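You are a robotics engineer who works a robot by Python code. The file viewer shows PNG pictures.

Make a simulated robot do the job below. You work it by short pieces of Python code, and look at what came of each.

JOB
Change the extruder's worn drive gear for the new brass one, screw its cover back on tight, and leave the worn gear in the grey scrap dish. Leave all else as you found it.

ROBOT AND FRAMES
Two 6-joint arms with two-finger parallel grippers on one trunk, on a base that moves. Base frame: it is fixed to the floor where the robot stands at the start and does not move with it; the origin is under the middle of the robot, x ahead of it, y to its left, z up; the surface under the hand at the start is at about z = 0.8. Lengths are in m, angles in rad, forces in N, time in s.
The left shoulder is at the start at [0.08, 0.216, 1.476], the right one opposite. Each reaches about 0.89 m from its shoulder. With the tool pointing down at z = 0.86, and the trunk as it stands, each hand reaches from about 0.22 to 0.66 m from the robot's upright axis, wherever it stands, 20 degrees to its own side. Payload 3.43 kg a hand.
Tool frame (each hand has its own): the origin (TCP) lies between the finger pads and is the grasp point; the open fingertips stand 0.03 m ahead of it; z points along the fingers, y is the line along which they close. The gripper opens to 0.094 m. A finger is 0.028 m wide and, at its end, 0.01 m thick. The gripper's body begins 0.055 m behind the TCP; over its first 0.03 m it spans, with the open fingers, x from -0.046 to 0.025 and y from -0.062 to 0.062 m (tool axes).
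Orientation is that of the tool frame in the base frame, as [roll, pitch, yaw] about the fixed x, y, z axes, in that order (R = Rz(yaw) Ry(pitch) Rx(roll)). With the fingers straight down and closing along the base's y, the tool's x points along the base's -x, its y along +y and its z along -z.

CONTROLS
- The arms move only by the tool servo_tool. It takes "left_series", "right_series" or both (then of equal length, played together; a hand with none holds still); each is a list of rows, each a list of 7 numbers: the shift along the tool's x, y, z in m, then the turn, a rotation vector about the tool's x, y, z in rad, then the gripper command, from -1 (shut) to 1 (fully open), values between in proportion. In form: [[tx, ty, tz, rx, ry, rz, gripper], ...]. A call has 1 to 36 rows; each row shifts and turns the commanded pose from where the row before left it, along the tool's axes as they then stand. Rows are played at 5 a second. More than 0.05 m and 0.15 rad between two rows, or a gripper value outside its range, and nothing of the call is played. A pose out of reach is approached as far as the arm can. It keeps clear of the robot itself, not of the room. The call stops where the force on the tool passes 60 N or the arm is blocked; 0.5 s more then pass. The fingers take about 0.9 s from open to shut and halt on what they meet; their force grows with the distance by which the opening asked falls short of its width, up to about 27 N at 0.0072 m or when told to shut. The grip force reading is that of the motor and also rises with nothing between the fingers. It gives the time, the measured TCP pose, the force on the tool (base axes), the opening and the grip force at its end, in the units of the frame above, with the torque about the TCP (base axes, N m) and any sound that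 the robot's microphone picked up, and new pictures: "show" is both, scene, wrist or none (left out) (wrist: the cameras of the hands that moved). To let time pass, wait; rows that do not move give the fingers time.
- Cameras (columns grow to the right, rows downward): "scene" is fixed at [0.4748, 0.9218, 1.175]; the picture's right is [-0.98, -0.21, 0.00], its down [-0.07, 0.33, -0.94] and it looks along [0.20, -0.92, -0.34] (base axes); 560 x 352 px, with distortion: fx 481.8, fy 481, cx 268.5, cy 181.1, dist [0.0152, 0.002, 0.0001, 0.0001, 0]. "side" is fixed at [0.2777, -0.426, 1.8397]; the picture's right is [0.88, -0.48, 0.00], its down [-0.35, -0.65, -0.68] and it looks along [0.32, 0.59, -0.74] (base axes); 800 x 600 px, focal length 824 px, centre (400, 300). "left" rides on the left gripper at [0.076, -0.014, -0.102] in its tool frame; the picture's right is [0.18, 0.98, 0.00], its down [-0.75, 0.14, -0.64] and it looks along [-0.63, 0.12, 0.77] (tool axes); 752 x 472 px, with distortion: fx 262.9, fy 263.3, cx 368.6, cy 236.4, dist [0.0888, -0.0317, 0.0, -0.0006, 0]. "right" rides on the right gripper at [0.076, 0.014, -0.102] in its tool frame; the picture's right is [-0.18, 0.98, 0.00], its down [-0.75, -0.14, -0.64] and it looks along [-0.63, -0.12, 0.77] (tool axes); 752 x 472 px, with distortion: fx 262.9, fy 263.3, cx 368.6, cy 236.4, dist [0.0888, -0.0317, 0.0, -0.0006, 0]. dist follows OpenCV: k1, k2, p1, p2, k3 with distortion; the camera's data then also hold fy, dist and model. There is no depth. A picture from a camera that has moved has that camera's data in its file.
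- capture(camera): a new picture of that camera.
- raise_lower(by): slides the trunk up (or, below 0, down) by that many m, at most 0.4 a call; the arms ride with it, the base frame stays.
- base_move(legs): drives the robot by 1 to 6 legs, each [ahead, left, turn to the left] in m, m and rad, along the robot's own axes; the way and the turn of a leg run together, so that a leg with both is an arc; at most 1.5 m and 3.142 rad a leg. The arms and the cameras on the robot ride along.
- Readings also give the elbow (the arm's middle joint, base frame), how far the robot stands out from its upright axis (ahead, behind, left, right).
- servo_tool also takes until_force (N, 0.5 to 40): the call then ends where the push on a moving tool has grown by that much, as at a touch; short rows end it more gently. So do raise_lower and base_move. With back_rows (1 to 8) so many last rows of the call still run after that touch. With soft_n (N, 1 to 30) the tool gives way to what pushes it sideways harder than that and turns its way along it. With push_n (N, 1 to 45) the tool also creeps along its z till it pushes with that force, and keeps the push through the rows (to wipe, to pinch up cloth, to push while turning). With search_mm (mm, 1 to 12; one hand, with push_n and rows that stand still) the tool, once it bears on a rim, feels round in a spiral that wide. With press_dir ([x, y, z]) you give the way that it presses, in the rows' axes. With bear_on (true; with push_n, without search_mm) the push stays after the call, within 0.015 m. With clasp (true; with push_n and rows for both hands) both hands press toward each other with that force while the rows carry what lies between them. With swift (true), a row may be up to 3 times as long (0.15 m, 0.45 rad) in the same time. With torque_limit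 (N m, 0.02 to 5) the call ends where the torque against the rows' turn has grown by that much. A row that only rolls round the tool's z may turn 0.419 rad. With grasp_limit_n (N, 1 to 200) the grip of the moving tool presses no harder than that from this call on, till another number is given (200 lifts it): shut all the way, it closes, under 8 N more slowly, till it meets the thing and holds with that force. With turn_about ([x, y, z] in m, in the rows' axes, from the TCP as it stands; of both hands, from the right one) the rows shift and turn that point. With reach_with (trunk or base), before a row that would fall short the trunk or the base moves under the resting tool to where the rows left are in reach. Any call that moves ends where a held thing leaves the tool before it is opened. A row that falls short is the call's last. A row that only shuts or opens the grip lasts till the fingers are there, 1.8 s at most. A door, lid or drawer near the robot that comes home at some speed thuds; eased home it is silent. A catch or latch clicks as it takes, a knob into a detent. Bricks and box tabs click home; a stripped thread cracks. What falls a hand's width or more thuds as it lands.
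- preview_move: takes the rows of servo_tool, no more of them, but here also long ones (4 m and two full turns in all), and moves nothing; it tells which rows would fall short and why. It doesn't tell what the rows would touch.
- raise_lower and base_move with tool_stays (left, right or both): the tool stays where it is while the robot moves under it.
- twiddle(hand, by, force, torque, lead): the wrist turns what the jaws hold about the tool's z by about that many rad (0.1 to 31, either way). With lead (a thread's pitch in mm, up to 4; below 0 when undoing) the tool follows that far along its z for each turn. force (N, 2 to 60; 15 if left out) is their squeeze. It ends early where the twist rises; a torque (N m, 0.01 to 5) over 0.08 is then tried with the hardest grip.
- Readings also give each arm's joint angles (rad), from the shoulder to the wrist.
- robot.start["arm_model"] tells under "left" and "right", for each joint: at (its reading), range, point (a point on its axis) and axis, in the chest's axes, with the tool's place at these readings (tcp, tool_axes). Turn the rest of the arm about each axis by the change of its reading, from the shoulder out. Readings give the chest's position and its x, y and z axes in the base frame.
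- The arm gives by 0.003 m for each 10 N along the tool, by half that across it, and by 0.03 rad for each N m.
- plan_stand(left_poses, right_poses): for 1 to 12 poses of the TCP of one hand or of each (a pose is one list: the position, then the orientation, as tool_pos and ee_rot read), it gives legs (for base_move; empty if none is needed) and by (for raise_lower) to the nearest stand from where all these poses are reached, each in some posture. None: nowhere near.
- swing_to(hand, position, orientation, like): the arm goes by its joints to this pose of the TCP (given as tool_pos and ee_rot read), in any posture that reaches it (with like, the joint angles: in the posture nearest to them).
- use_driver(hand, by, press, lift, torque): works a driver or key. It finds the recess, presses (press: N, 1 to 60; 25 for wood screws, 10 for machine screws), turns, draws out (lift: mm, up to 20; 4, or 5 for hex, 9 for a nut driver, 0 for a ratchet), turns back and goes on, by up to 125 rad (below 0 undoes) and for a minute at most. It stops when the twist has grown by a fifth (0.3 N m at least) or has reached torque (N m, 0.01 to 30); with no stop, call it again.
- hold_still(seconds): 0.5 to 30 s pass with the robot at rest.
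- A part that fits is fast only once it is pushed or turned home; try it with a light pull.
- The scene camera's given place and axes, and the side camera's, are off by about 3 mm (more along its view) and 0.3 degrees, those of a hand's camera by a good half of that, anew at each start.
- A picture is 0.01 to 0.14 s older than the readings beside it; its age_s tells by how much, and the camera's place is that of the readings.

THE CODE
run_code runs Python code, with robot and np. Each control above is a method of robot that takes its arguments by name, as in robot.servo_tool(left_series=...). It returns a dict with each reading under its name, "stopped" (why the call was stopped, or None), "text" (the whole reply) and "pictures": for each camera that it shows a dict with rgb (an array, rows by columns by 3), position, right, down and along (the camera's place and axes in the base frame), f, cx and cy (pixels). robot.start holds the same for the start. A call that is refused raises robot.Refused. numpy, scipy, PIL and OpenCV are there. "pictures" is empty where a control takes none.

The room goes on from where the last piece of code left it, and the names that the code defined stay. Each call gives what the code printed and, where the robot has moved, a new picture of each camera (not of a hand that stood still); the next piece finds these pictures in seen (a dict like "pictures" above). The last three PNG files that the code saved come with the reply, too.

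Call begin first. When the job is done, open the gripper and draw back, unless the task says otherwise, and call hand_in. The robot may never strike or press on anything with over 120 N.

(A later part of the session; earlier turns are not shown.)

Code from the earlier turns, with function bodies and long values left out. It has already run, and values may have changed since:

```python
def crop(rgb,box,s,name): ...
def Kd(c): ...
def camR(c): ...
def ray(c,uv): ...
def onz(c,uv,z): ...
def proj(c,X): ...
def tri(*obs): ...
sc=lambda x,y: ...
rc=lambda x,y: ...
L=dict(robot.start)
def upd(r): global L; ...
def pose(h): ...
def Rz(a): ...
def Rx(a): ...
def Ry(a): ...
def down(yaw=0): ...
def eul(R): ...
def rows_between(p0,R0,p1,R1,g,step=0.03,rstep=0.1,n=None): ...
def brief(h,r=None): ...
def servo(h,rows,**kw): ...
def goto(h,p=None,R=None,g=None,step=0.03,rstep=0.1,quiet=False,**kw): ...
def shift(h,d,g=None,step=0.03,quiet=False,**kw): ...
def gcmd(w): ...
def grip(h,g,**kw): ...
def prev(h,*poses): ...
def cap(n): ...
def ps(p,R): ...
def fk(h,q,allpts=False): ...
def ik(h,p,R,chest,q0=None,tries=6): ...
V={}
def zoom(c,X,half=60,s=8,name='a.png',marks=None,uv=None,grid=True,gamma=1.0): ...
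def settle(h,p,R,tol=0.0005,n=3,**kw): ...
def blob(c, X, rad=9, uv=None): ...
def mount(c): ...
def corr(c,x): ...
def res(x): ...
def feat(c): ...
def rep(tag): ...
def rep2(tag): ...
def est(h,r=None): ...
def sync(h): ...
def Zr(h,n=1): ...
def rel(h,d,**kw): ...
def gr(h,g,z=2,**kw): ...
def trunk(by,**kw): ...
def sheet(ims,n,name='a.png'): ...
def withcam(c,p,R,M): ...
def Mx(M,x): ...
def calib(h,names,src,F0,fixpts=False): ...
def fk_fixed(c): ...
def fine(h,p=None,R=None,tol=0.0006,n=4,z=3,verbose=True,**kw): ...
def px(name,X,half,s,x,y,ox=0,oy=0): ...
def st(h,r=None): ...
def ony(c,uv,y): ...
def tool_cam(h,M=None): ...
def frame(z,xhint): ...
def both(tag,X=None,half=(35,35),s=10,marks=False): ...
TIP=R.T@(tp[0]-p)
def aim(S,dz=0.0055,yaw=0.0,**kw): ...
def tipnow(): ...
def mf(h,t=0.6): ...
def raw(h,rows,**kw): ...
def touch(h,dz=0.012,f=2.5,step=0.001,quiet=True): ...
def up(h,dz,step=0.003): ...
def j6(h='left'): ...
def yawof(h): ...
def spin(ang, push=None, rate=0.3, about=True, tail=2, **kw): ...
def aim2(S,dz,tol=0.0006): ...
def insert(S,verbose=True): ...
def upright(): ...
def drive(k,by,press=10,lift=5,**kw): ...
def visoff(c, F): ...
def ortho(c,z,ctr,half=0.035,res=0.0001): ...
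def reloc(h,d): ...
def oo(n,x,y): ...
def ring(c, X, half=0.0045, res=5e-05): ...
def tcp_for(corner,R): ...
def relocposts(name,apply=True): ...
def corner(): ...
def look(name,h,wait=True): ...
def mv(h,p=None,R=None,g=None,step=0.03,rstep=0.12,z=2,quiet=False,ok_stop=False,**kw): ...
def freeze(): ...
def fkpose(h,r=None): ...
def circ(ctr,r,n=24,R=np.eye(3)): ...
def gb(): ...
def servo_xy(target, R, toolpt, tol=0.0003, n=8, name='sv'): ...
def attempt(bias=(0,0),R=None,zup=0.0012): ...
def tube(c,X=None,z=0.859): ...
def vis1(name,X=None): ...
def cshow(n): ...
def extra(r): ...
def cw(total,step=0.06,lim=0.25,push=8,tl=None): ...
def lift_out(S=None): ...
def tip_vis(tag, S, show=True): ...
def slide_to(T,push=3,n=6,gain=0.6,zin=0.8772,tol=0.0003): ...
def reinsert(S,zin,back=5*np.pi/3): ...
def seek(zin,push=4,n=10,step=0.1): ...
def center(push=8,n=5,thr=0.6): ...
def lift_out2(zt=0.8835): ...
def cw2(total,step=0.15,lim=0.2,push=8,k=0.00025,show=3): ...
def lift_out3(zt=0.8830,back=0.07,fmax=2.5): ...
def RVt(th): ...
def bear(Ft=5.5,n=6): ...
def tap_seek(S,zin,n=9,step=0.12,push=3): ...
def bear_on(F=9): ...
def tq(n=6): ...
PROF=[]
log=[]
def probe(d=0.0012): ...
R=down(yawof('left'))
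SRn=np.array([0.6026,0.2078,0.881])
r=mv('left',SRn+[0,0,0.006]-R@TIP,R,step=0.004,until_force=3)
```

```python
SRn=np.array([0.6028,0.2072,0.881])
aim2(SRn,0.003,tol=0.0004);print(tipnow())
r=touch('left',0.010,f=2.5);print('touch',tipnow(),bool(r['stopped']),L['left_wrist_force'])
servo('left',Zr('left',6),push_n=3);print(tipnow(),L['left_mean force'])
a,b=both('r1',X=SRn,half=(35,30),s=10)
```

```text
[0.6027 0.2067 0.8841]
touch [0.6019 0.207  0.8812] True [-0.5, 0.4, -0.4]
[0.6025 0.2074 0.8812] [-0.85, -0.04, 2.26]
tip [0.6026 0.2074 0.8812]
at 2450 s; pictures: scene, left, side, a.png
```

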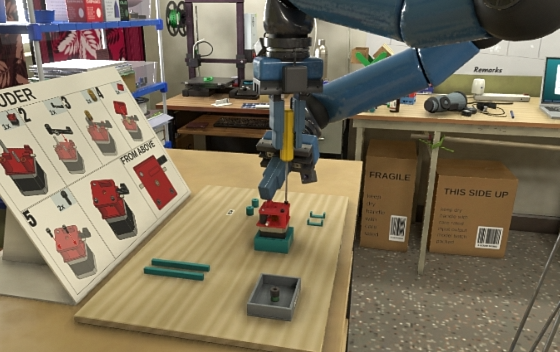

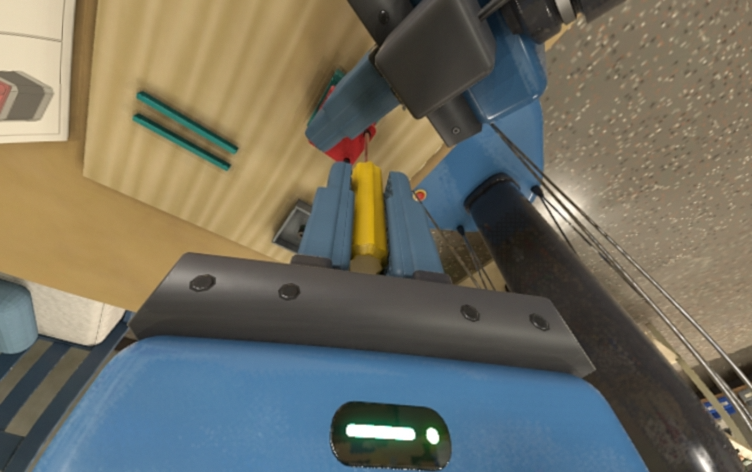

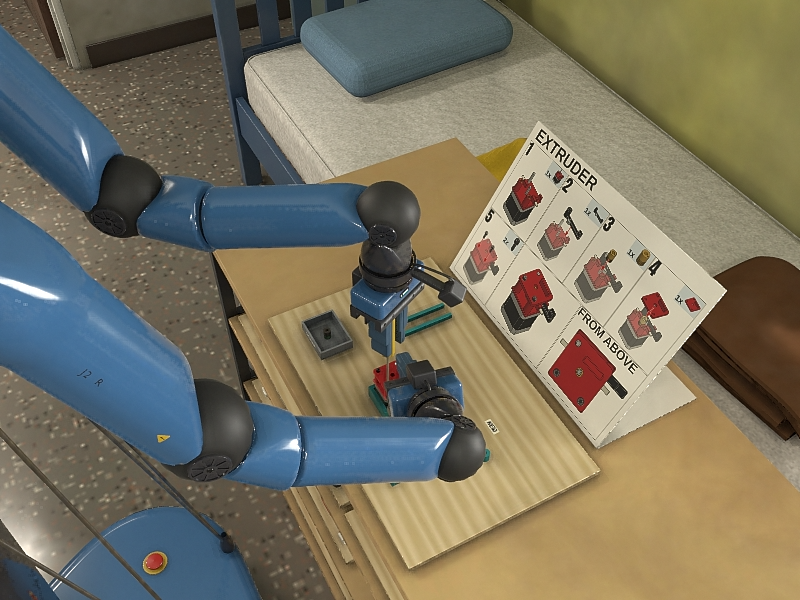

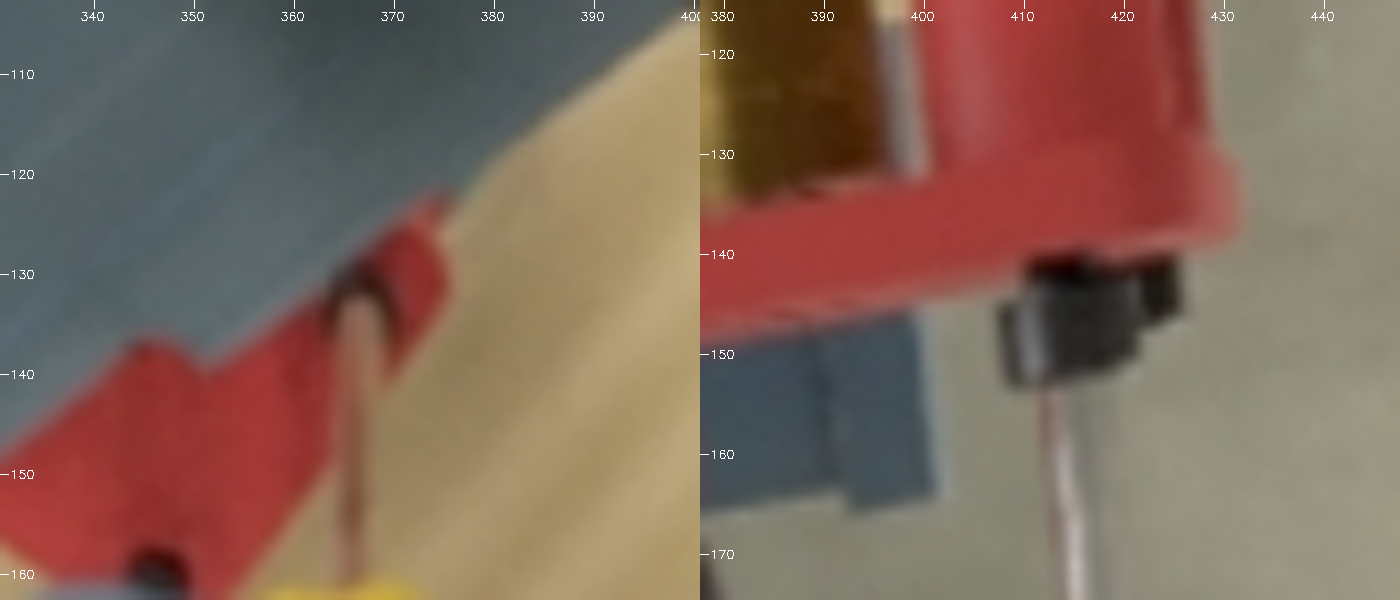

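```python
def extra(r): return [ln for ln in r['text'].split('\n') if ln.split(':')[0] not in robot.start and 'joints allow' not in ln and 'mean force' not in ln and 'still pressing' not in ln]
ok=seek(0.8798,push=3,n=12,step=0.1);print(ok)
servo('left',Zr('left',8),push_n=5);print(tipnow(),L['left_mean force'])
a,b=both('r2',X=SRn,half=(35,30),s=10)
```

```text
j6 2.557 [0.602  0.2071 0.8812] [-0.7, -1.4, 2.2] [-0.03, 0.06, 0.04]  
j6 2.459 [0.6025 0.2074 0.8811] [-0.3, -0.7, 1.9] [-0.04, 0.09, 0.0]  
j6 2.367 [0.6019 0.2071 0.8808] [-0.8, -1.4, 1.4] [-0.07, 0.1, 0.0]  
j6 2.265 [0.602  0.207  0.8795] [0.1, 0.1, 1.6] [-0.11, 0.11, -0.02]  
True
[0.6013 0.2075 0.879 ] [-0.97, 0.03, 4.15]
tip [0.6013 0.2075 0.879 ]
at 2457 s; pictures: scene, left, side, a.png
```

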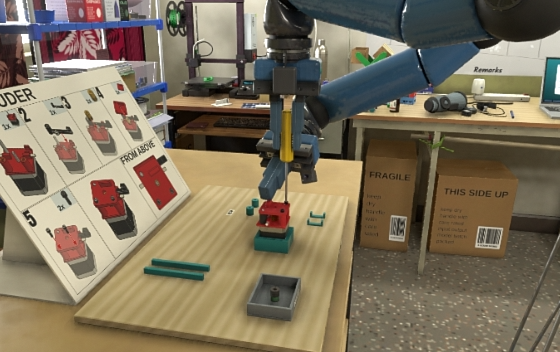

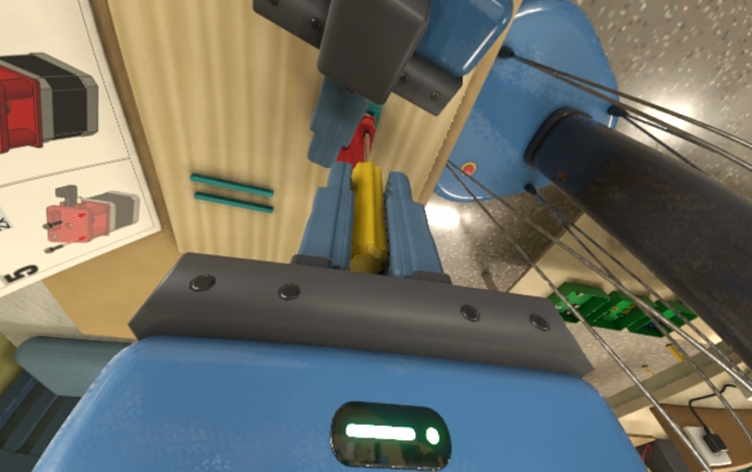

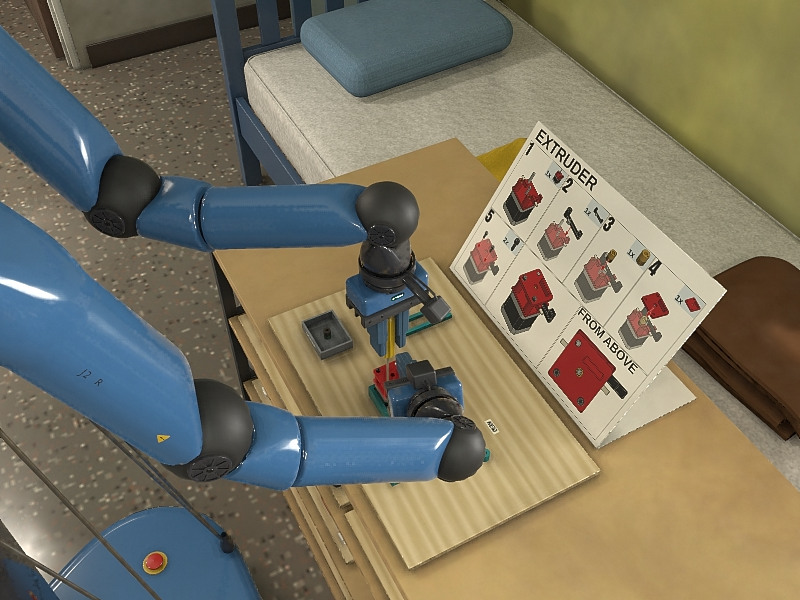

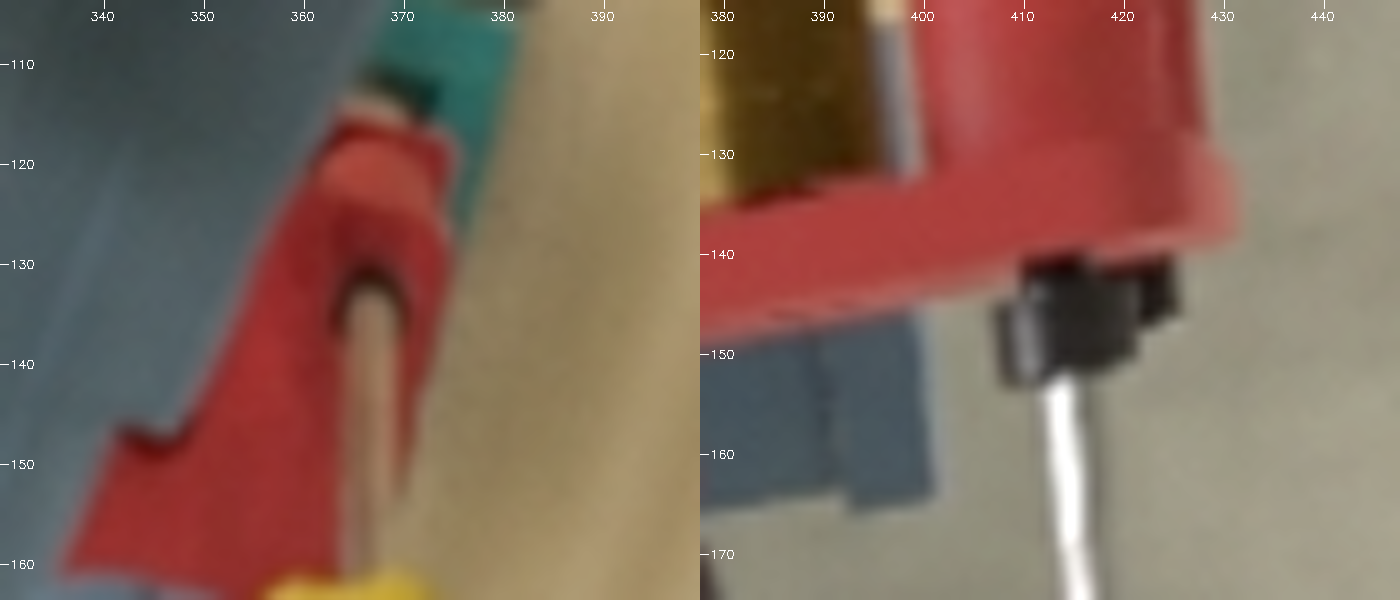

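```python
t=cw2(5.0,step=0.15,push=6,lim=0.1,show=4);print(t,L['right_wrist_force'])
a,b=both('r3',X=SRn,half=(35,30),s=10)
sheet([zoom(V[k],SRn,(20,14),14,None,gamma=0.7) for k in ['r2r','r3r']],2)
```

```text
j6 2.114 [0.6016 0.2074 0.8793] F [-0.49  0.04  5.8 ] T [0.02, 0.13, -0.03] 0.019  
j6 1.510 [0.6018 0.2072 0.8794] F [-1.08  0.51  5.82] T [0.08, 0.13, -0.01] 0.019  
j6 0.913 [0.6021 0.2077 0.8793] F [-1.09 -0.31  5.93] T [0.03, 0.12, 0.01] 0.019  
j6 0.311 [0.6012 0.2077 0.8788] F [-0.48  0.55  5.46] T [0.08, -0.02, 0.03] 0.019  
j6 -0.291 [0.601  0.2074 0.8788] F [-0.01  0.52  4.91] T [0.02, 0.0, 0.0] 0.019  
j6 -0.892 [0.6018 0.2083 0.8789] F [ 0.17 -0.12  5.37] T [0.04, 0.06, 0.01] 0.019  
j6 -1.487 [0.6012 0.2078 0.8785] F [0.04 0.33 5.08] T [0.03, 0.0, 0.01] 0.019  
j6 -2.087 [0.6019 0.2076 0.8788] F [ 0.68 -0.23  5.41] T [-0.01, -0.07, -0.02] 0.019  
j6 -2.693 [0.602  0.207  0.8792] F [ 0.23 -0.77  5.86] T [-0.09, 0.02, -0.01] 0.019  
mean z 0.8792 mean Tz 0.006
False [0.5, 0.2, 8.7]
tip [0.6019 0.207  0.8793]
at 2498 s; pictures: scene, left, side, a.png
```

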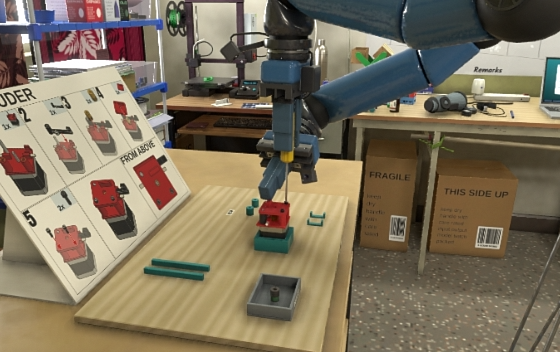

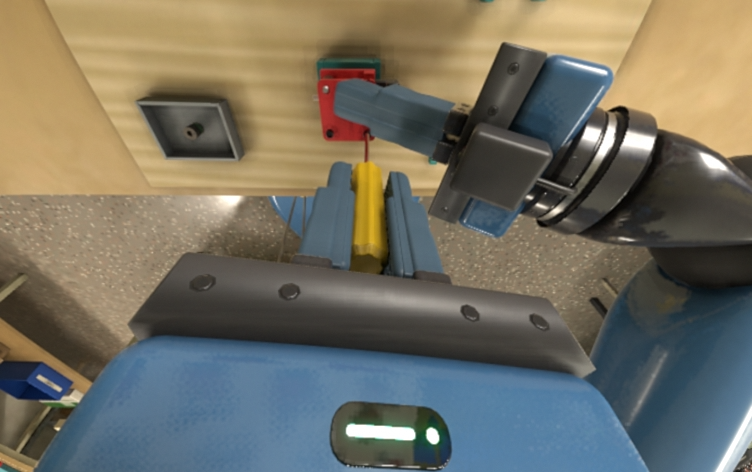

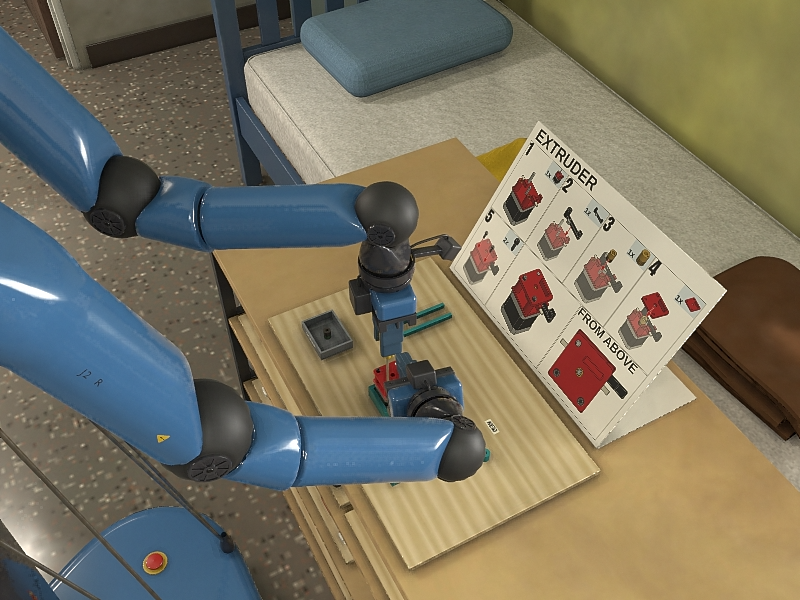

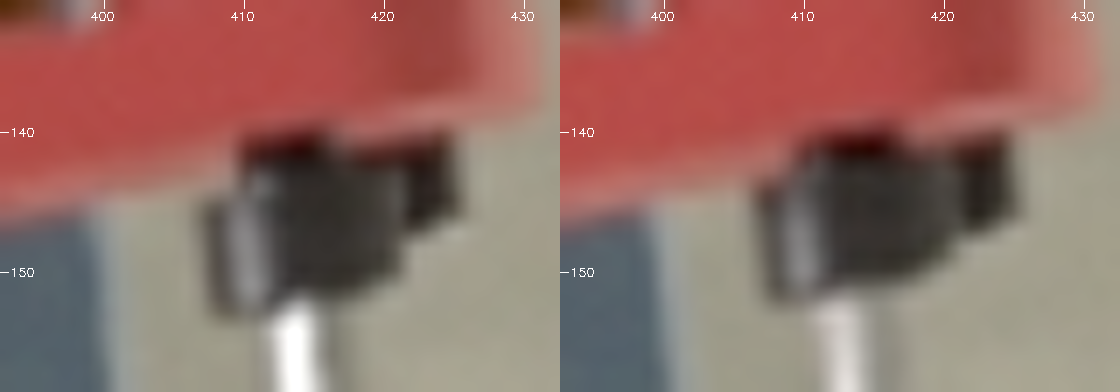

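```python
def set_in(S,ztop,back=5*np.pi/3):
    ok=lift_out3(zt=ztop+0.003,back=0.05,fmax=14)
    if not ok: raise RuntimeError('bit not out')
    if back: spin(-min(back,2.85-j6()));upd(robot.hold_still(seconds=0.6))
    aim2(np.array([S[0],S[1],ztop]),0.0025,tol=0.0004);print('aimed',tipnow(),'j6',j6())
    r=touch('left',0.010,f=2.5);servo('left',Zr('left',6),push_n=3);print('touch',tipnow(),L['left_mean force'])
    if tipnow()[2]<ztop-0.0012: return True
    if np.hypot(*(tipnow()[:2]-S[:2]))>0.0009 and slide_to(S,zin=ztop-0.0012,n=3,tol=0.0005): return True
    return seek(ztop-0.0012,push=3,n=12,step=0.1)
SRn=np.array([0.6020,0.2072,0.881])
ok=set_in(SRn,0.8808);print(ok)
a,b=both('r4',X=SRn,half=(35,30),s=10)
if ok:
    t=cw2(5.4,step=0.15,push=6,lim=0.1,show=4);print(t,L['right_wrist_force'])
    look('r5r','right');sheet([zoom(V[k],SRn,(20,14),14,None,gamma=0.7) for k in ['r4r','r5r']],2)
```

```text
out True [(0.8783, 0.1), (0.8806, -0.1), (0.8806, -0.6), (0.8816, -0.3), (0.8821, -0.3), (0.8845, -0.3)] [0.6013 0.2079 0.8845]
aimed [0.6019 0.2072 0.883 ] j6 2.594
touch [0.6026 0.2076 0.877 ] [-1.49, 1.65, 2.51]
True
tip [0.602  0.2081 0.8765]
j6 2.449 [0.6023 0.2079 0.8765] F [-2.33  2.43  5.37] T [0.29, 0.22, -0.03] 0.019  
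j6 1.845 [0.6025 0.2069 0.8773] F [-1.35  0.96  5.94] T [0.11, 0.14, -0.04] 0.019  
j6 1.244 [0.6024 0.2069 0.8775] F [-0.5   0.25  5.23] T [0.03, 0.0, -0.01] 0.019  
j6 0.644 [0.6023 0.2065 0.8776] F [-0.08  0.6   5.79] T [0.12, 0.02, -0.01] 0.019  
j6 0.047 [0.6016 0.207  0.8768] F [-0.28  0.16  5.56] T [0.01, 0.02, -0.02] 0.019  
j6 -0.555 [0.6017 0.2078 0.8765] F [-0.1   1.24  5.68] T [0.12, 0.01, -0.01] 0.019  
j6 -1.162 [0.6025 0.2074 0.8771] F [0.66 0.4  5.85] T [0.07, -0.08, -0.02] 0.019  
j6 -1.756 [0.602  0.2073 0.8764] F [0.83 0.23 5.88] T [0.08, -0.08, 0.0] 0.019  
j6 -2.360 [0.6021 0.2081 0.8761] F [ 0.43 -0.32  5.06] T [0.05, -0.01, -0.02] 0.019  
j6 -2.813 [0.6016 0.2083 0.8754] F [-0.04 -1.03  5.24] T [-0.05, 0.02, 0.0] 0.019  
mean z 0.8766 mean Tz -0.003
False [0.6, -0.2, 9.2]
at 2569 s; pictures: scene, left, side, a.png
```

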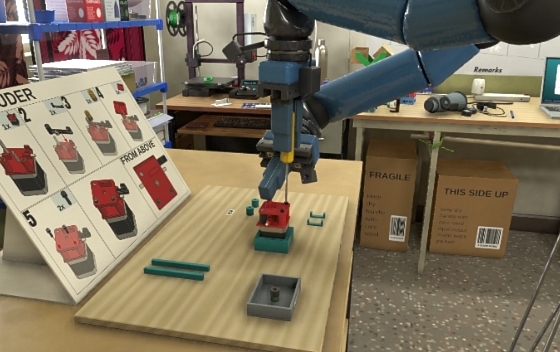

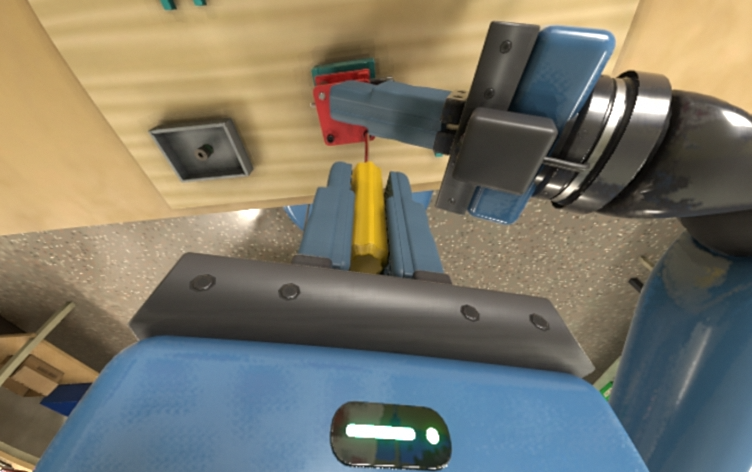

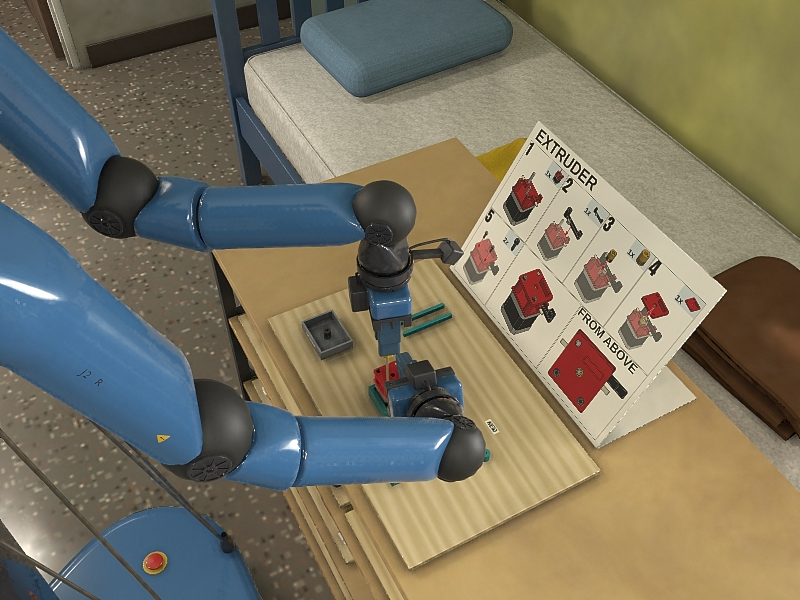

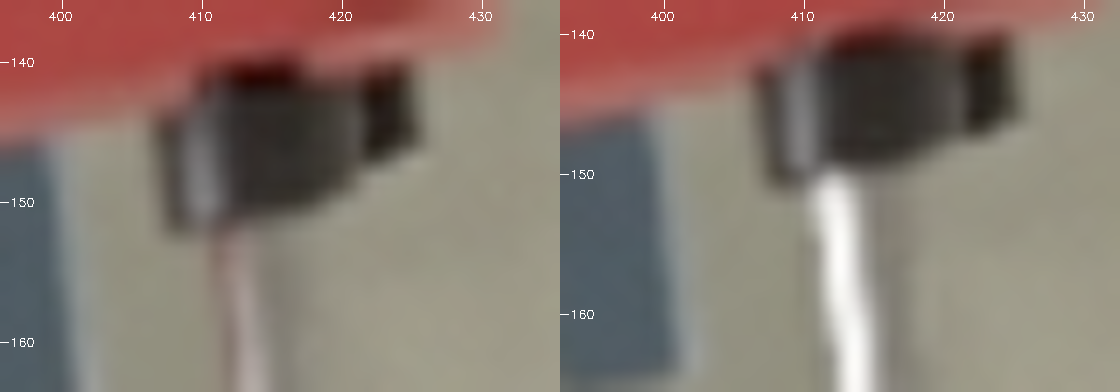

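```python
TXT=[]
def cw3(total,step=0.06,lim=0.07,push=6,k=0.00025,show=8,tl=0.06):
    n=int(round(abs(total)/step));sg=np.sign(total);F=np.zeros(3);D=[];hit=False
    for i in range(n):
        d=est('left')[1].T@np.array([F[0],F[1],0])*k if np.hypot(*F[:2])>0.8 else np.zeros(3)
        kw={'torque_limit':tl} if tl else {}
        r=servo('left',[[*map(float,d/2),0,0,float(sg*step/2),-1.]]*2+Zr('left',3),push_n=push,**kw);TXT.append(r['text'])
        F=np.array(L['left_mean force']) if 'left_mean force' in r else np.zeros(3);T=np.array(L['left_torque']);t=tipnow();D.append((j6(),t[2],T[2]))
        odd=abs(T[2])>lim or r['stopped'] or extra(r)
        if i%show==0 or odd: print('j6 %.3f'%j6(),t,'F',F,'T',L['left_torque'],L['left_opening'],r['stopped'] or '',extra(r) or '')
        if odd:
            Tm=tq(6);print('   mean T %.3f'%Tm)
            if abs(Tm)>0.04 or [x for x in extra(r) if not x.startswith('stopped')]: hit=True;break
        if j6()*sg<-2.8: break
    sync('left');D=np.array(D);h=len(D)//2
    print('j6 %.3f'%j6(),'mean z %.4f / %.4f mean Tz %.3f / %.3f'%(D[:h,1].mean(),D[h:,1].mean(),D[:h,2].mean(),D[h:,2].mean()));return hit,D
ok=set_in(SRn,0.8803);print(ok)
look('r6r','right')
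if ok:
    hit,D6=cw3(5.4);print(hit,L['right_wrist_force'])
    look('r7r','right');sheet([zoom(V[k],SRn,(20,14),14,None,gamma=0.7) for k in ['r6r','r7r']],2)
```

```text
out True [(0.8759, 0.6), (0.8769, -0.7), (0.8786, -0.7), (0.8799, -0.1), (0.8802, -0.4), (0.8802, -0.7), (0.8834, -0.6)] [0.6027 0.2081 0.8834]
aimed [0.6017 0.2075 0.8824] j6 2.475
touch [0.602  0.2081 0.8764] [0.39, -1.09, 2.63]
True
j6 2.414 [0.6009 0.2082 0.876 ] F [-0.34 -1.4   5.02] T [-0.19, -0.02, -0.01] 0.019  
j6 1.941 [0.602  0.2079 0.8768] F [-0.02 -0.56  5.69] T [-0.04, 0.01, 0.05] 0.019  
j6 1.459 [0.6017 0.2082 0.8765] F [0.11 0.47 5.56] T [-0.03, -0.06, -0.02] 0.019  
j6 0.981 [0.601  0.2075 0.8758] F [0.07 0.71 5.85] T [0.11, 0.0, 0.01] 0.019  
j6 0.501 [0.6018 0.2079 0.8762] F [-0.2   0.28  5.66] T [0.07, -0.01, 0.0] 0.019  
j6 0.021 [0.6011 0.2077 0.8758] F [-0.01  0.36  5.16] T [0.11, -0.1, -0.02] 0.019  
j6 -0.456 [0.6011 0.2078 0.8758] F [0.28 0.48 5.09] T [0.04, -0.07, 0.0] 0.019  
j6 -0.939 [0.601  0.2081 0.8756] F [0.35 0.48 4.96] T [0.07, -0.05, 0.01] 0.019  
j6 -1.417 [0.6015 0.2076 0.8762] F [0.82 0.66 5.1 ] T [0.08, -0.08, 0.0] 0.019  
j6 -1.901 [0.6012 0.208  0.8752] F [ 0.51 -0.57  4.88] T [0.01, -0.04, -0.01] 0.019  
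j6 -2.381 [0.6011 0.2077 0.8758] F [0.13 0.   4.86] T [-0.04, -0.05, -0.03] 0.019  
j6 -2.808 mean z 0.8761 / 0.8758 mean Tz -0.002 / -0.004
False [0.0, -0.1, 9.4]
at 2704 s; pictures: scene, side, a.png
```

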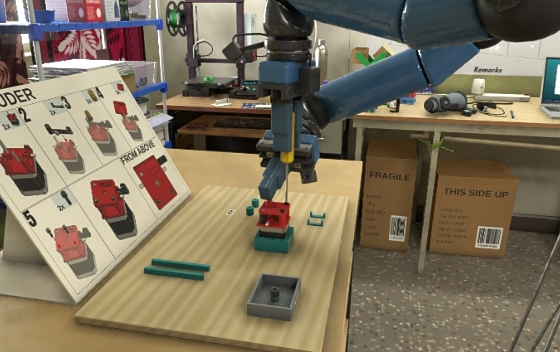

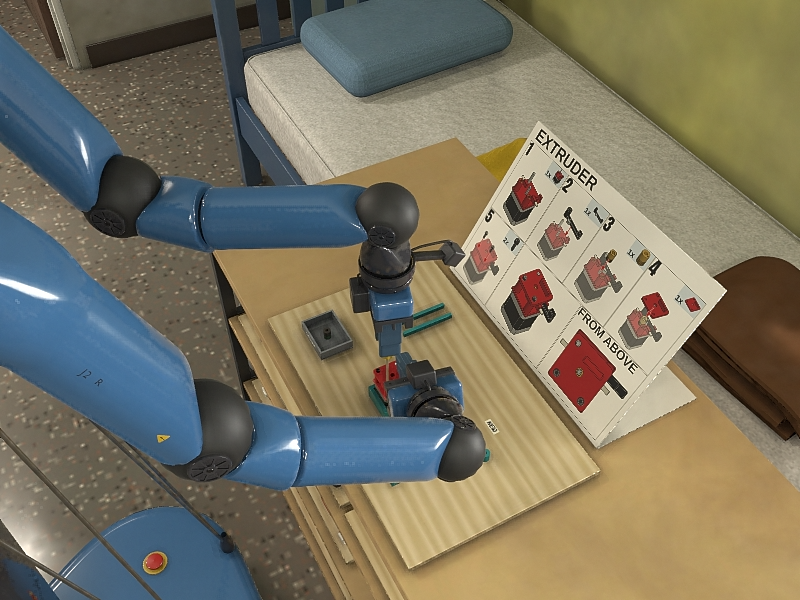

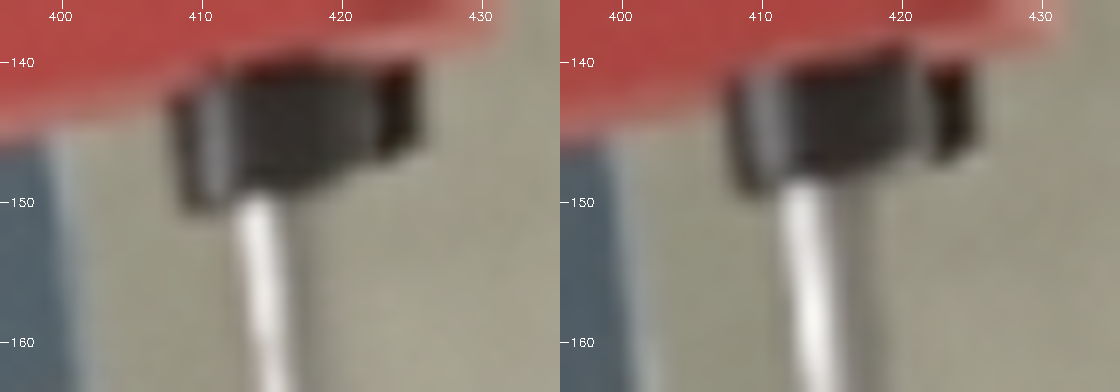

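```python
ok=set_in(SRn,0.8798);print(ok)
look('r8r','right')
if ok:
    hit,D8=cw3(2.6,step=0.05,lim=0.06,tl=0.05,show=4);print(hit,L['right_wrist_force'])
    print(np.round(D8[:,2],2))
    look('r9r','right');sheet([zoom(V[k],SRn,(20,14),14,None,gamma=0.7) for k in ['r8r','r9r']],2)
```

```text
out True [(0.876, -0.2), (0.8766, -1.2), (0.8778, -0.1), (0.8788, -0.8), (0.8804, -0.2), (0.8811, -0.8), (0.8816, -0.6), (0.8836, -0.5)] [0.6018 0.2075 0.8836]
aimed [0.6023 0.2071 0.882 ] j6 2.491
touch [0.6012 0.2076 0.8775] [-0.91, 0.07, 2.41]
True
j6 2.436 [0.602 0.207 0.878] F [-0.82 -0.06  5.34] T [0.1, 0.16, 0.02] 0.019  
j6 2.238 [0.6016 0.2074 0.8774] F [-0.77 -0.19  5.74] T [0.04, 0.09, 0.01] 0.019  
j6 2.035 [0.6016 0.2073 0.8777] F [-0.37 -0.01  5.52] T [-0.03, 0.15, 0.03] 0.019  
j6 1.840 [0.6012 0.2075 0.8776] F [-0.08  0.62  6.33] T [0.02, 0.11, 0.0] 0.019  
j6 1.646 [0.601  0.208  0.8768] F [-0.42  0.36  5.44] T [0.09, 0.04, 0.0] 0.019  
j6 1.435 [0.6017 0.2082 0.8773] F [-0.81 -0.08  5.38] T [0.02, 0.08, -0.01] 0.019  
j6 1.241 [0.6012 0.2078 0.8768] F [0.02 0.38 5.44] T [0.05, 0.03, 0.01] 0.019  
j6 1.044 [0.6017 0.2073 0.8776] F [0.03 0.37 5.5 ] T [0.02, 0.01, 0.02] 0.019  
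j6 0.845 [0.6022 0.2064 0.8783] F [0.43 0.86 5.87] T [0.05, 0.01, 0.03] 0.019  
j6 0.641 [0.602  0.2069 0.8779] F [-0.48  0.67  5.08] T [0.01, 0.12, 0.02] 0.019  
j6 0.442 [0.6006 0.2077 0.8768] F [-0.12  0.74  5.67] T [0.07, 0.01, -0.06] 0.019  
j6 0.244 [0.6015 0.2078 0.8775] F [-0.37  0.24  5.89] T [0.05, 0.04, 0.01] 0.019  
j6 0.044 [0.6013 0.207  0.8775] F [-0.34  0.45  5.63] T [0.07, -0.01, -0.02] 0.019  
j6 -0.106 mean z 0.8776 / 0.8777 mean Tz 0.005 / 0.001
False [-0.3, 0.7, 8.9]
[ 0.02 -0.01  0.01  0.02  0.01  0.    0.02  0.    0.03 -0.03  0.03 -0.02  0.    0.01  0.02  0.02  0.   -0.03  0.04  0.01 -0.01 -0.05  0.    0.03
  0.01  0.   -0.03  0.02  0.02 -0.01  0.02  0.01  0.03  0.02  0.02  0.01  0.02  0.   -0.02 -0.01 -0.06 -0.01  0.    0.04  0.01  0.03  0.03 -0.02
 -0.02  0.   -0.02 -0.05]
at 2807 s; pictures: scene, left, side, a.png
```

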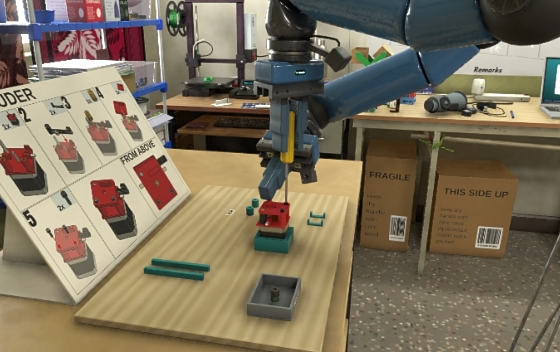

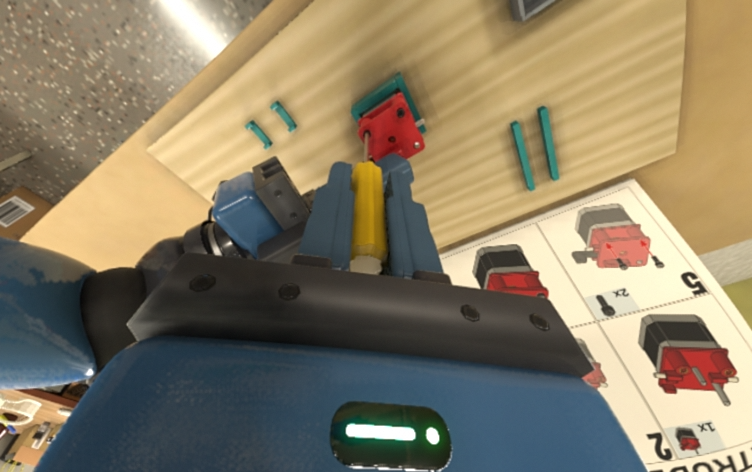

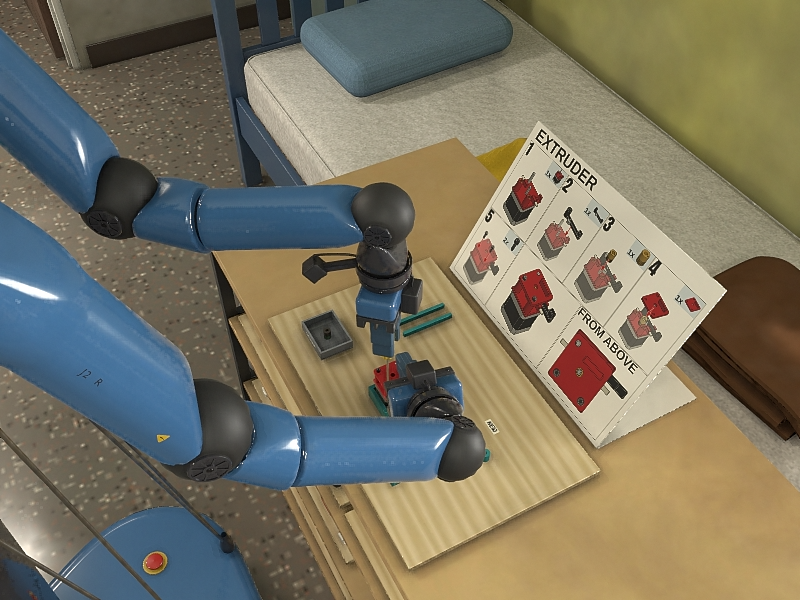

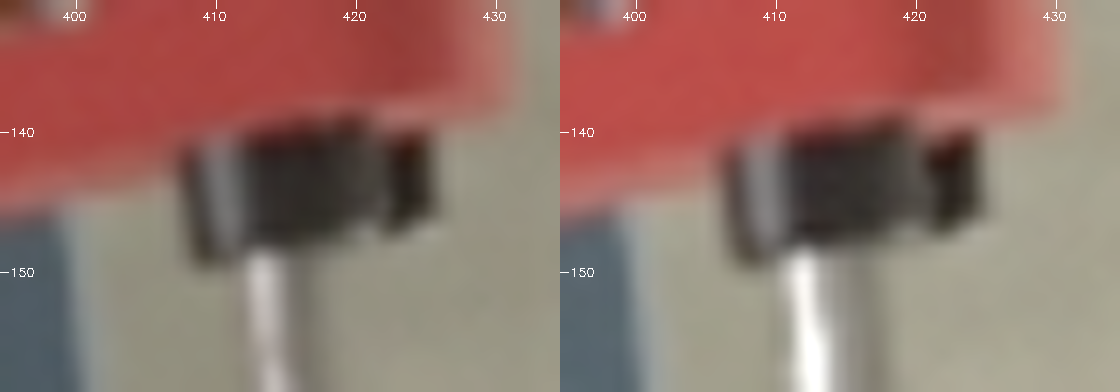

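```python
ok=lift_out3(zt=0.8822,back=0.0,fmax=14)
def tapscan(S,ztop,n=9,step=-0.13):
    out=[]
    for i in range(n):
        aim2(np.array([S[0],S[1],ztop]),0.002,tol=0.0004);t0=tipnow()
        r=touch('left',0.008,f=2.0);servo('left',Zr('left',6),push_n=2.5);t=tipnow();F=L['left_mean force']
        log=[]
        sync('left')
        for k in range(10):
            servo('left',[[0,0,-0.0012,0,0,0,-1.]]+Zr('left',2));Fz=mf('left',0.5)[2];log.append(Fz)
            if tipnow()[2]>ztop+0.0015 and Fz>-1: break
        print('j6 %.3f ph %.2f'%(j6(),j6()%(np.pi/3)),'aim',t0[:2],'rest',t,F,'pull %.1f'%min(log));out.append((j6(),t[2],min(log)))
        spin(step)
    return out
SRn=np.array([0.6015,0.2075,0.8795])
sc=tapscan(SRn,0.8795)
```

```text
out True [(0.8776, 0.1), (0.8776, -0.6), (0.8784, -1.0), (0.8808, -0.4), (0.8801, -0.6), (0.8825, -0.5)] [0.6019 0.2077 0.8825]
j6 -0.108 ph 0.94 aim [0.6014 0.208 ] rest [0.6015 0.2069 0.8777] [0.89, -0.16, 2.23] pull -1.2
j6 0.019 ph 0.02 aim [0.6018 0.2068] rest [0.6013 0.2079 0.8775] [-0.32, -0.35, 2.05] pull -1.7
j6 0.152 ph 0.15 aim [0.6018 0.2069] rest [0.6019 0.2078 0.8788] [1.14, 0.14, 2.28] pull -0.8
j6 0.278 ph 0.28 aim [0.6014 0.2075] rest [0.6018 0.2067 0.8796] [0.95, 0.21, 2.34] pull -0.6
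j6 0.405 ph 0.41 aim [0.6024 0.2074] rest [0.6017 0.2074 0.8793] [0.85, 1.15, 1.63] pull -0.7
j6 0.532 ph 0.53 aim [0.6007 0.2082] rest [0.6007 0.208  0.8783] [0.43, 0.09, 2.01] pull -0.5
j6 0.656 ph 0.66 aim [0.6018 0.207 ] rest [0.6016 0.2074 0.8779] [-0.51, 1.11, 1.39] pull -2.8
j6 0.784 ph 0.78 aim [0.6012 0.2077] rest [0.6013 0.2078 0.8777] [0.97, 0.18, 0.94] pull -1.2
j6 0.915 ph 0.92 aim [0.6014 0.2077] rest [0.6016 0.2076 0.8779] [0.88, -0.85, 2.2] pull -0.5
at 2936 s; pictures: scene, left, side
```

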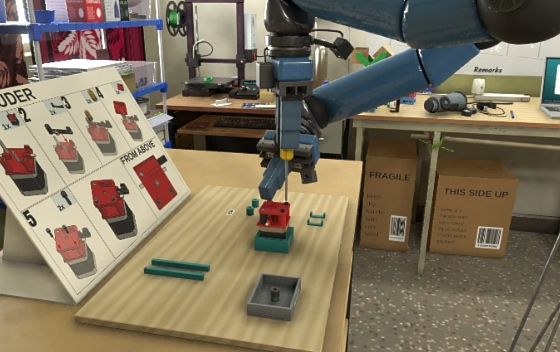

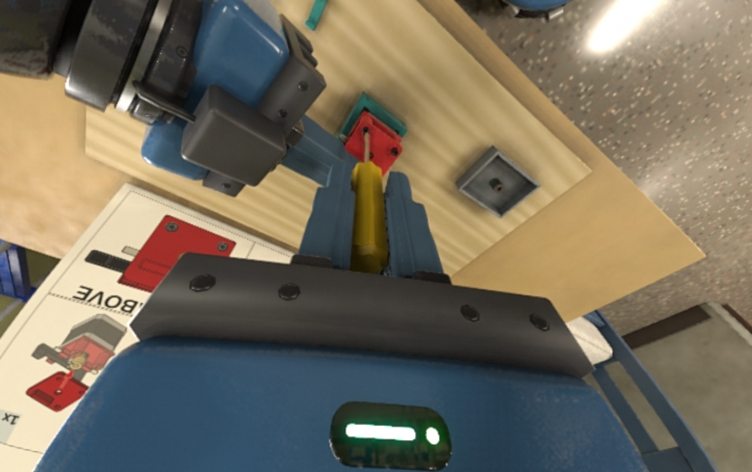

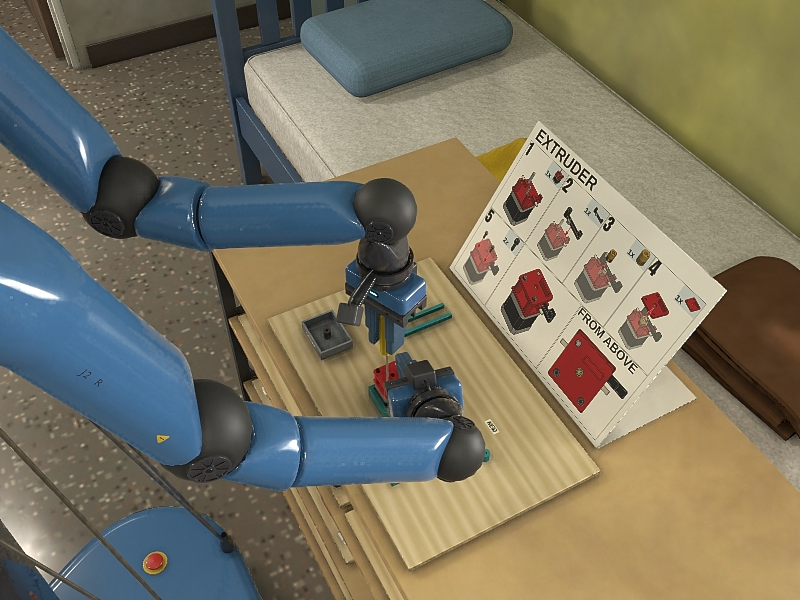

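```python
spin(j6()-0.85-0.0);aim2(SRn,0.002,tol=0.0004)
r=touch('left',0.008,f=2.0);servo('left',Zr('left',6),push_n=3);print(j6(),tipnow())
hit,D=cw3(1.57,step=0.1,lim=0.06,tl=0.05,show=4)
print('phase',j6()%(np.pi/3))
ok=lift_out3(zt=0.8822,back=0.0,fmax=14)
sc=tapscan(SRn,0.8795,n=8)
```

```text
0.859 [0.6014 0.2072 0.8779]
j6 0.761 [0.6012 0.2078 0.8773] F [ 1.13 -0.22  5.75] T [-0.01, -0.18, 0.02] 0.019  
j6 0.356 [0.601  0.2075 0.8778] F [ 0.77 -0.43  5.09] T [-0.03, -0.04, 0.01] 0.019  
j6 -0.045 [0.6014 0.208  0.8778] F [ 0.89 -0.3   5.09] T [-0.04, -0.14, -0.02] 0.019  
j6 -0.438 [0.6011 0.2078 0.8776] F [0.75 0.61 5.42] T [0.07, -0.08, 0.07] 0.019  
   mean T 0.008
j6 -0.737 mean z 0.8776 / 0.8778 mean Tz 0.015 / 0.010
phase 0.31019755119659764
out True [(0.878, -0.1), (0.8785, -2.9), (0.8786, -4.8), (0.8788, -6.4), (0.8823, -0.9)] [0.6014 0.2069 0.8823]
j6 -0.742 ph 0.31 aim [0.6007 0.2072] rest [0.6014 0.2073 0.8788] [-0.71, 0.43, 1.99] pull -0.9
j6 -0.616 ph 0.43 aim [0.6017 0.2081] rest [0.6014 0.2073 0.8792] [-1.26, -0.63, 1.71] pull -0.4
j6 -0.480 ph 0.57 aim [0.6011 0.2066] rest [0.6018 0.2076 0.8781] [-0.15, 1.51, 1.12] pull -1.2
j6 -0.354 ph 0.69 aim [0.6015 0.2082] rest [0.6013 0.2075 0.8777] [-0.88, -0.55, 1.31] pull -0.5
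j6 -0.223 ph 0.82 aim [0.6024 0.2076] rest [0.6009 0.2073 0.8775] [-0.15, -0.08, 1.91] pull -0.8
j6 -0.099 ph 0.95 aim [0.6007 0.2076] rest [0.6012 0.2087 0.8787] [-0.23, -1.08, 1.69] pull -0.3
j6 0.033 ph 0.03 aim [0.6009 0.2075] rest [0.6007 0.2083 0.8773] [0.19, -2.14, 1.36] pull -1.7
j6 0.168 ph 0.17 aim [0.6016 0.2072] rest [0.6002 0.2071 0.8794] [0.66, 1.05, 1.77] pull -0.6
at 3067 s; pictures: scene, left, side
```

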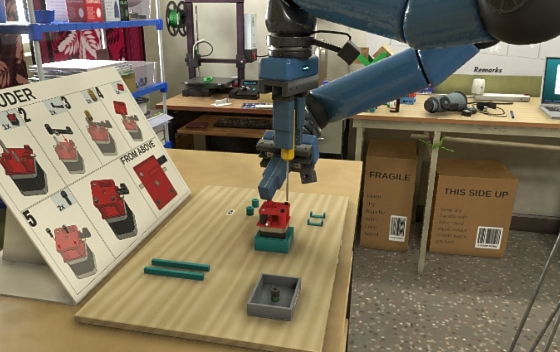

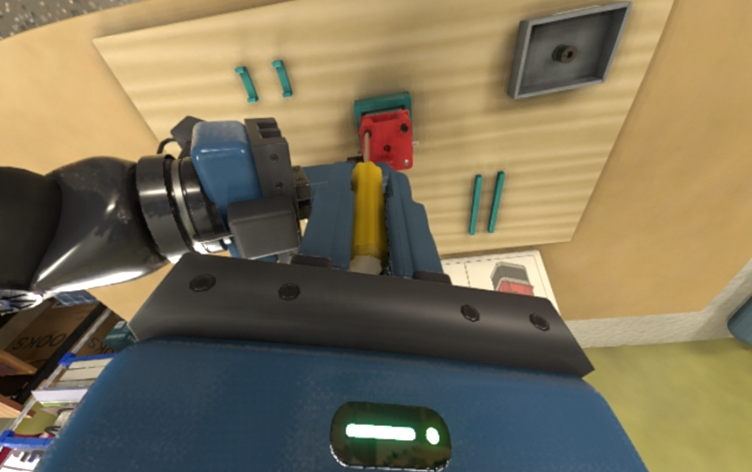

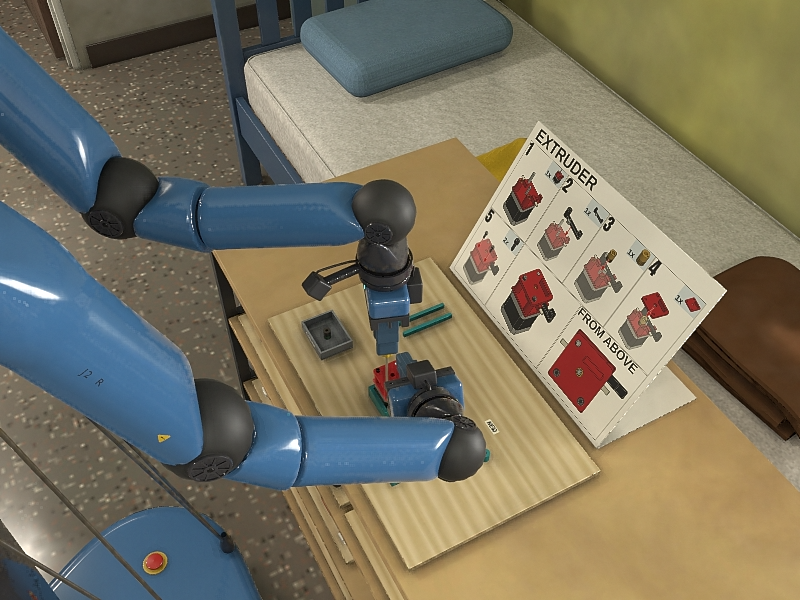

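```python
# wind back to an open phase with a long stroke ahead
def to_phase(ph,hi=2.75):
    k=np.floor((hi-ph)/(np.pi/3));spin(j6()-(ph+k*np.pi/3));upd(robot.hold_still(seconds=0.6))
to_phase(0.80,hi=2.0);aim2(SRn,0.002,tol=0.0004)
r=touch('left',0.008,f=2.0);servo('left',Zr('left',6),push_n=3);print(j6(),tipnow())
for push in (15,22,30):
    servo('left',Zr('left',10),push_n=push);print('push',push,tipnow(),L['left_mean force'])
    hit,D=cw3(1.4,step=0.07,lim=0.1,tl=0.1,show=7,push=push);print(np.round(D[:,2],2))
    if hit: break
print(L['right_wrist_force'])
a,b=both('ra',X=SRn,half=(35,30),s=10)
```

```text
1.847 [0.6015 0.2077 0.8761]
push 15 [0.6019 0.208  0.8757] [-1.69, 0.91, 13.58]
j6 1.775 [0.6012 0.2074 0.8754] F [-1.76  0.86 14.34] T [0.13, 0.2, 0.0] 0.019  
j6 1.283 [0.6018 0.2077 0.876 ] F [-0.33  0.37 14.45] T [0.07, 0.04, -0.01] 0.019  
j6 0.794 [0.6011 0.2074 0.8758] F [-0.5   0.06 14.  ] T [0.04, 0.02, 0.03] 0.019  
j6 0.449 mean z 0.8755 / 0.8755 mean Tz 0.009 / 0.014
[ 0.    0.03  0.02  0.01  0.   -0.01  0.08 -0.01 -0.04  0.01  0.04 -0.01  0.04  0.03  0.03  0.01  0.03 -0.02 -0.01  0.  ]
push 22 [0.6017 0.2073 0.8758] [-0.94, 0.95, 20.95]
j6 0.379 [0.6008 0.2071 0.8754] F [-0.73  1.03 21.55] T [0.21, 0.02, 0.01] 0.019  
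j6 -0.115 [0.6012 0.2072 0.8756] F [-0.12  0.68 21.66] T [0.11, 0.0, 0.06] 0.019  
j6 -0.606 [0.6007 0.2084 0.8749] F [ 0.3   1.3  21.39] T [0.09, -0.06, 0.09] 0.019  
j6 -0.960 mean z 0.8756 / 0.8752 mean Tz 0.030 / 0.043
[0.01 0.03 0.06 0.04 0.   0.02 0.03 0.06 0.04 0.01 0.   0.04 0.07 0.1  0.09 0.02 0.01 0.04 0.06 0.  ]
push 30 [0.6007 0.2069 0.8742] [-0.18, 0.53, 28.57]
j6 -1.030 [0.6009 0.2054 0.8735] F [-0.41 -0.6  29.12] T [0.13, 0.15, 0.02] 0.019  
j6 -1.349 [0.6014 0.206  0.8741] F [0. 0. 0.] T [0.11, 0.22, 0.04] 0.019 stopped in row 3 (left hand): the torque grew by the amount asked; the commanded pose is now the measured one ['stopped in row 3 (left hand): the torque grew by the amount asked; the commanded pose is now the measured one']
   mean T 0.022
j6 -1.485 [0.6008 0.2056 0.8723] F [-3.59  1.96 29.13] T [0.21, 0.45, 0.08] 0.019  
j6 -1.813 [0.5989 0.2059 0.871 ] F [0. 0. 0.] T [0.1, 0.3, 0.05] 0.019 stopped in row 3 (left hand): the torque grew by the amount asked; the commanded pose is now the measured one ['stopped in row 3 (left hand): the torque grew by the amount asked; the commanded pose is now the measured one']
   mean T 0.010
j6 -1.881 [0.6001 0.2056 0.8718] F [-5.11  2.69 26.47] T [0.18, 0.45, 0.01] 0.019 stopped in row 4 (left hand): the torque grew by the amount asked; the commanded pose is now the measured one ['stopped in row 4 (left hand): the torque grew by the amount asked; the commanded pose is now the measured one']
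   mean T 0.017
j6 -1.944 [0.6002 0.2058 0.8707] F [-4.96  3.52 30.03] T [0.43, 0.52, 0.06] 0.019  
j6 -2.046 [0.6    0.2059 0.8714] F [0. 0. 0.] T [0.23, 0.48, -0.02] 0.019 stopped in row 2 (left hand): the torque grew by the amount asked; the commanded pose is now the measured one ['stopped in row 2 (left hand): the torque grew by the amount asked; the commanded pose is now the measured one']
   mean T 0.007
j6 -2.115 [0.5989 0.2062 0.8701] F [-4.29  3.54 24.92] T [0.17, 0.52, -0.01] 0.019 stopped in row 4 (left hand): the torque grew by the amount asked; the commanded pose is now the measured one ['stopped in row 4 (left hand): the torque grew by the amount asked; the commanded pose is now the measured one']
   mean T -0.002
j6 -2.250 mean z 0.8725 / 0.8709 mean Tz 0.037 / 0.024
[ 0.02 -0.01  0.06  0.03 -0.01  0.04  0.02  0.08  0.04  0.1   0.04  0.06  0.05  0.01  0.06  0.02 -0.02 -0.01  0.02  0.01]
[-0.4, 0.1, 8.3]
tip [0.6026 0.2078 0.8684]
at 3190 s; pictures: scene, left, side, a.png
```

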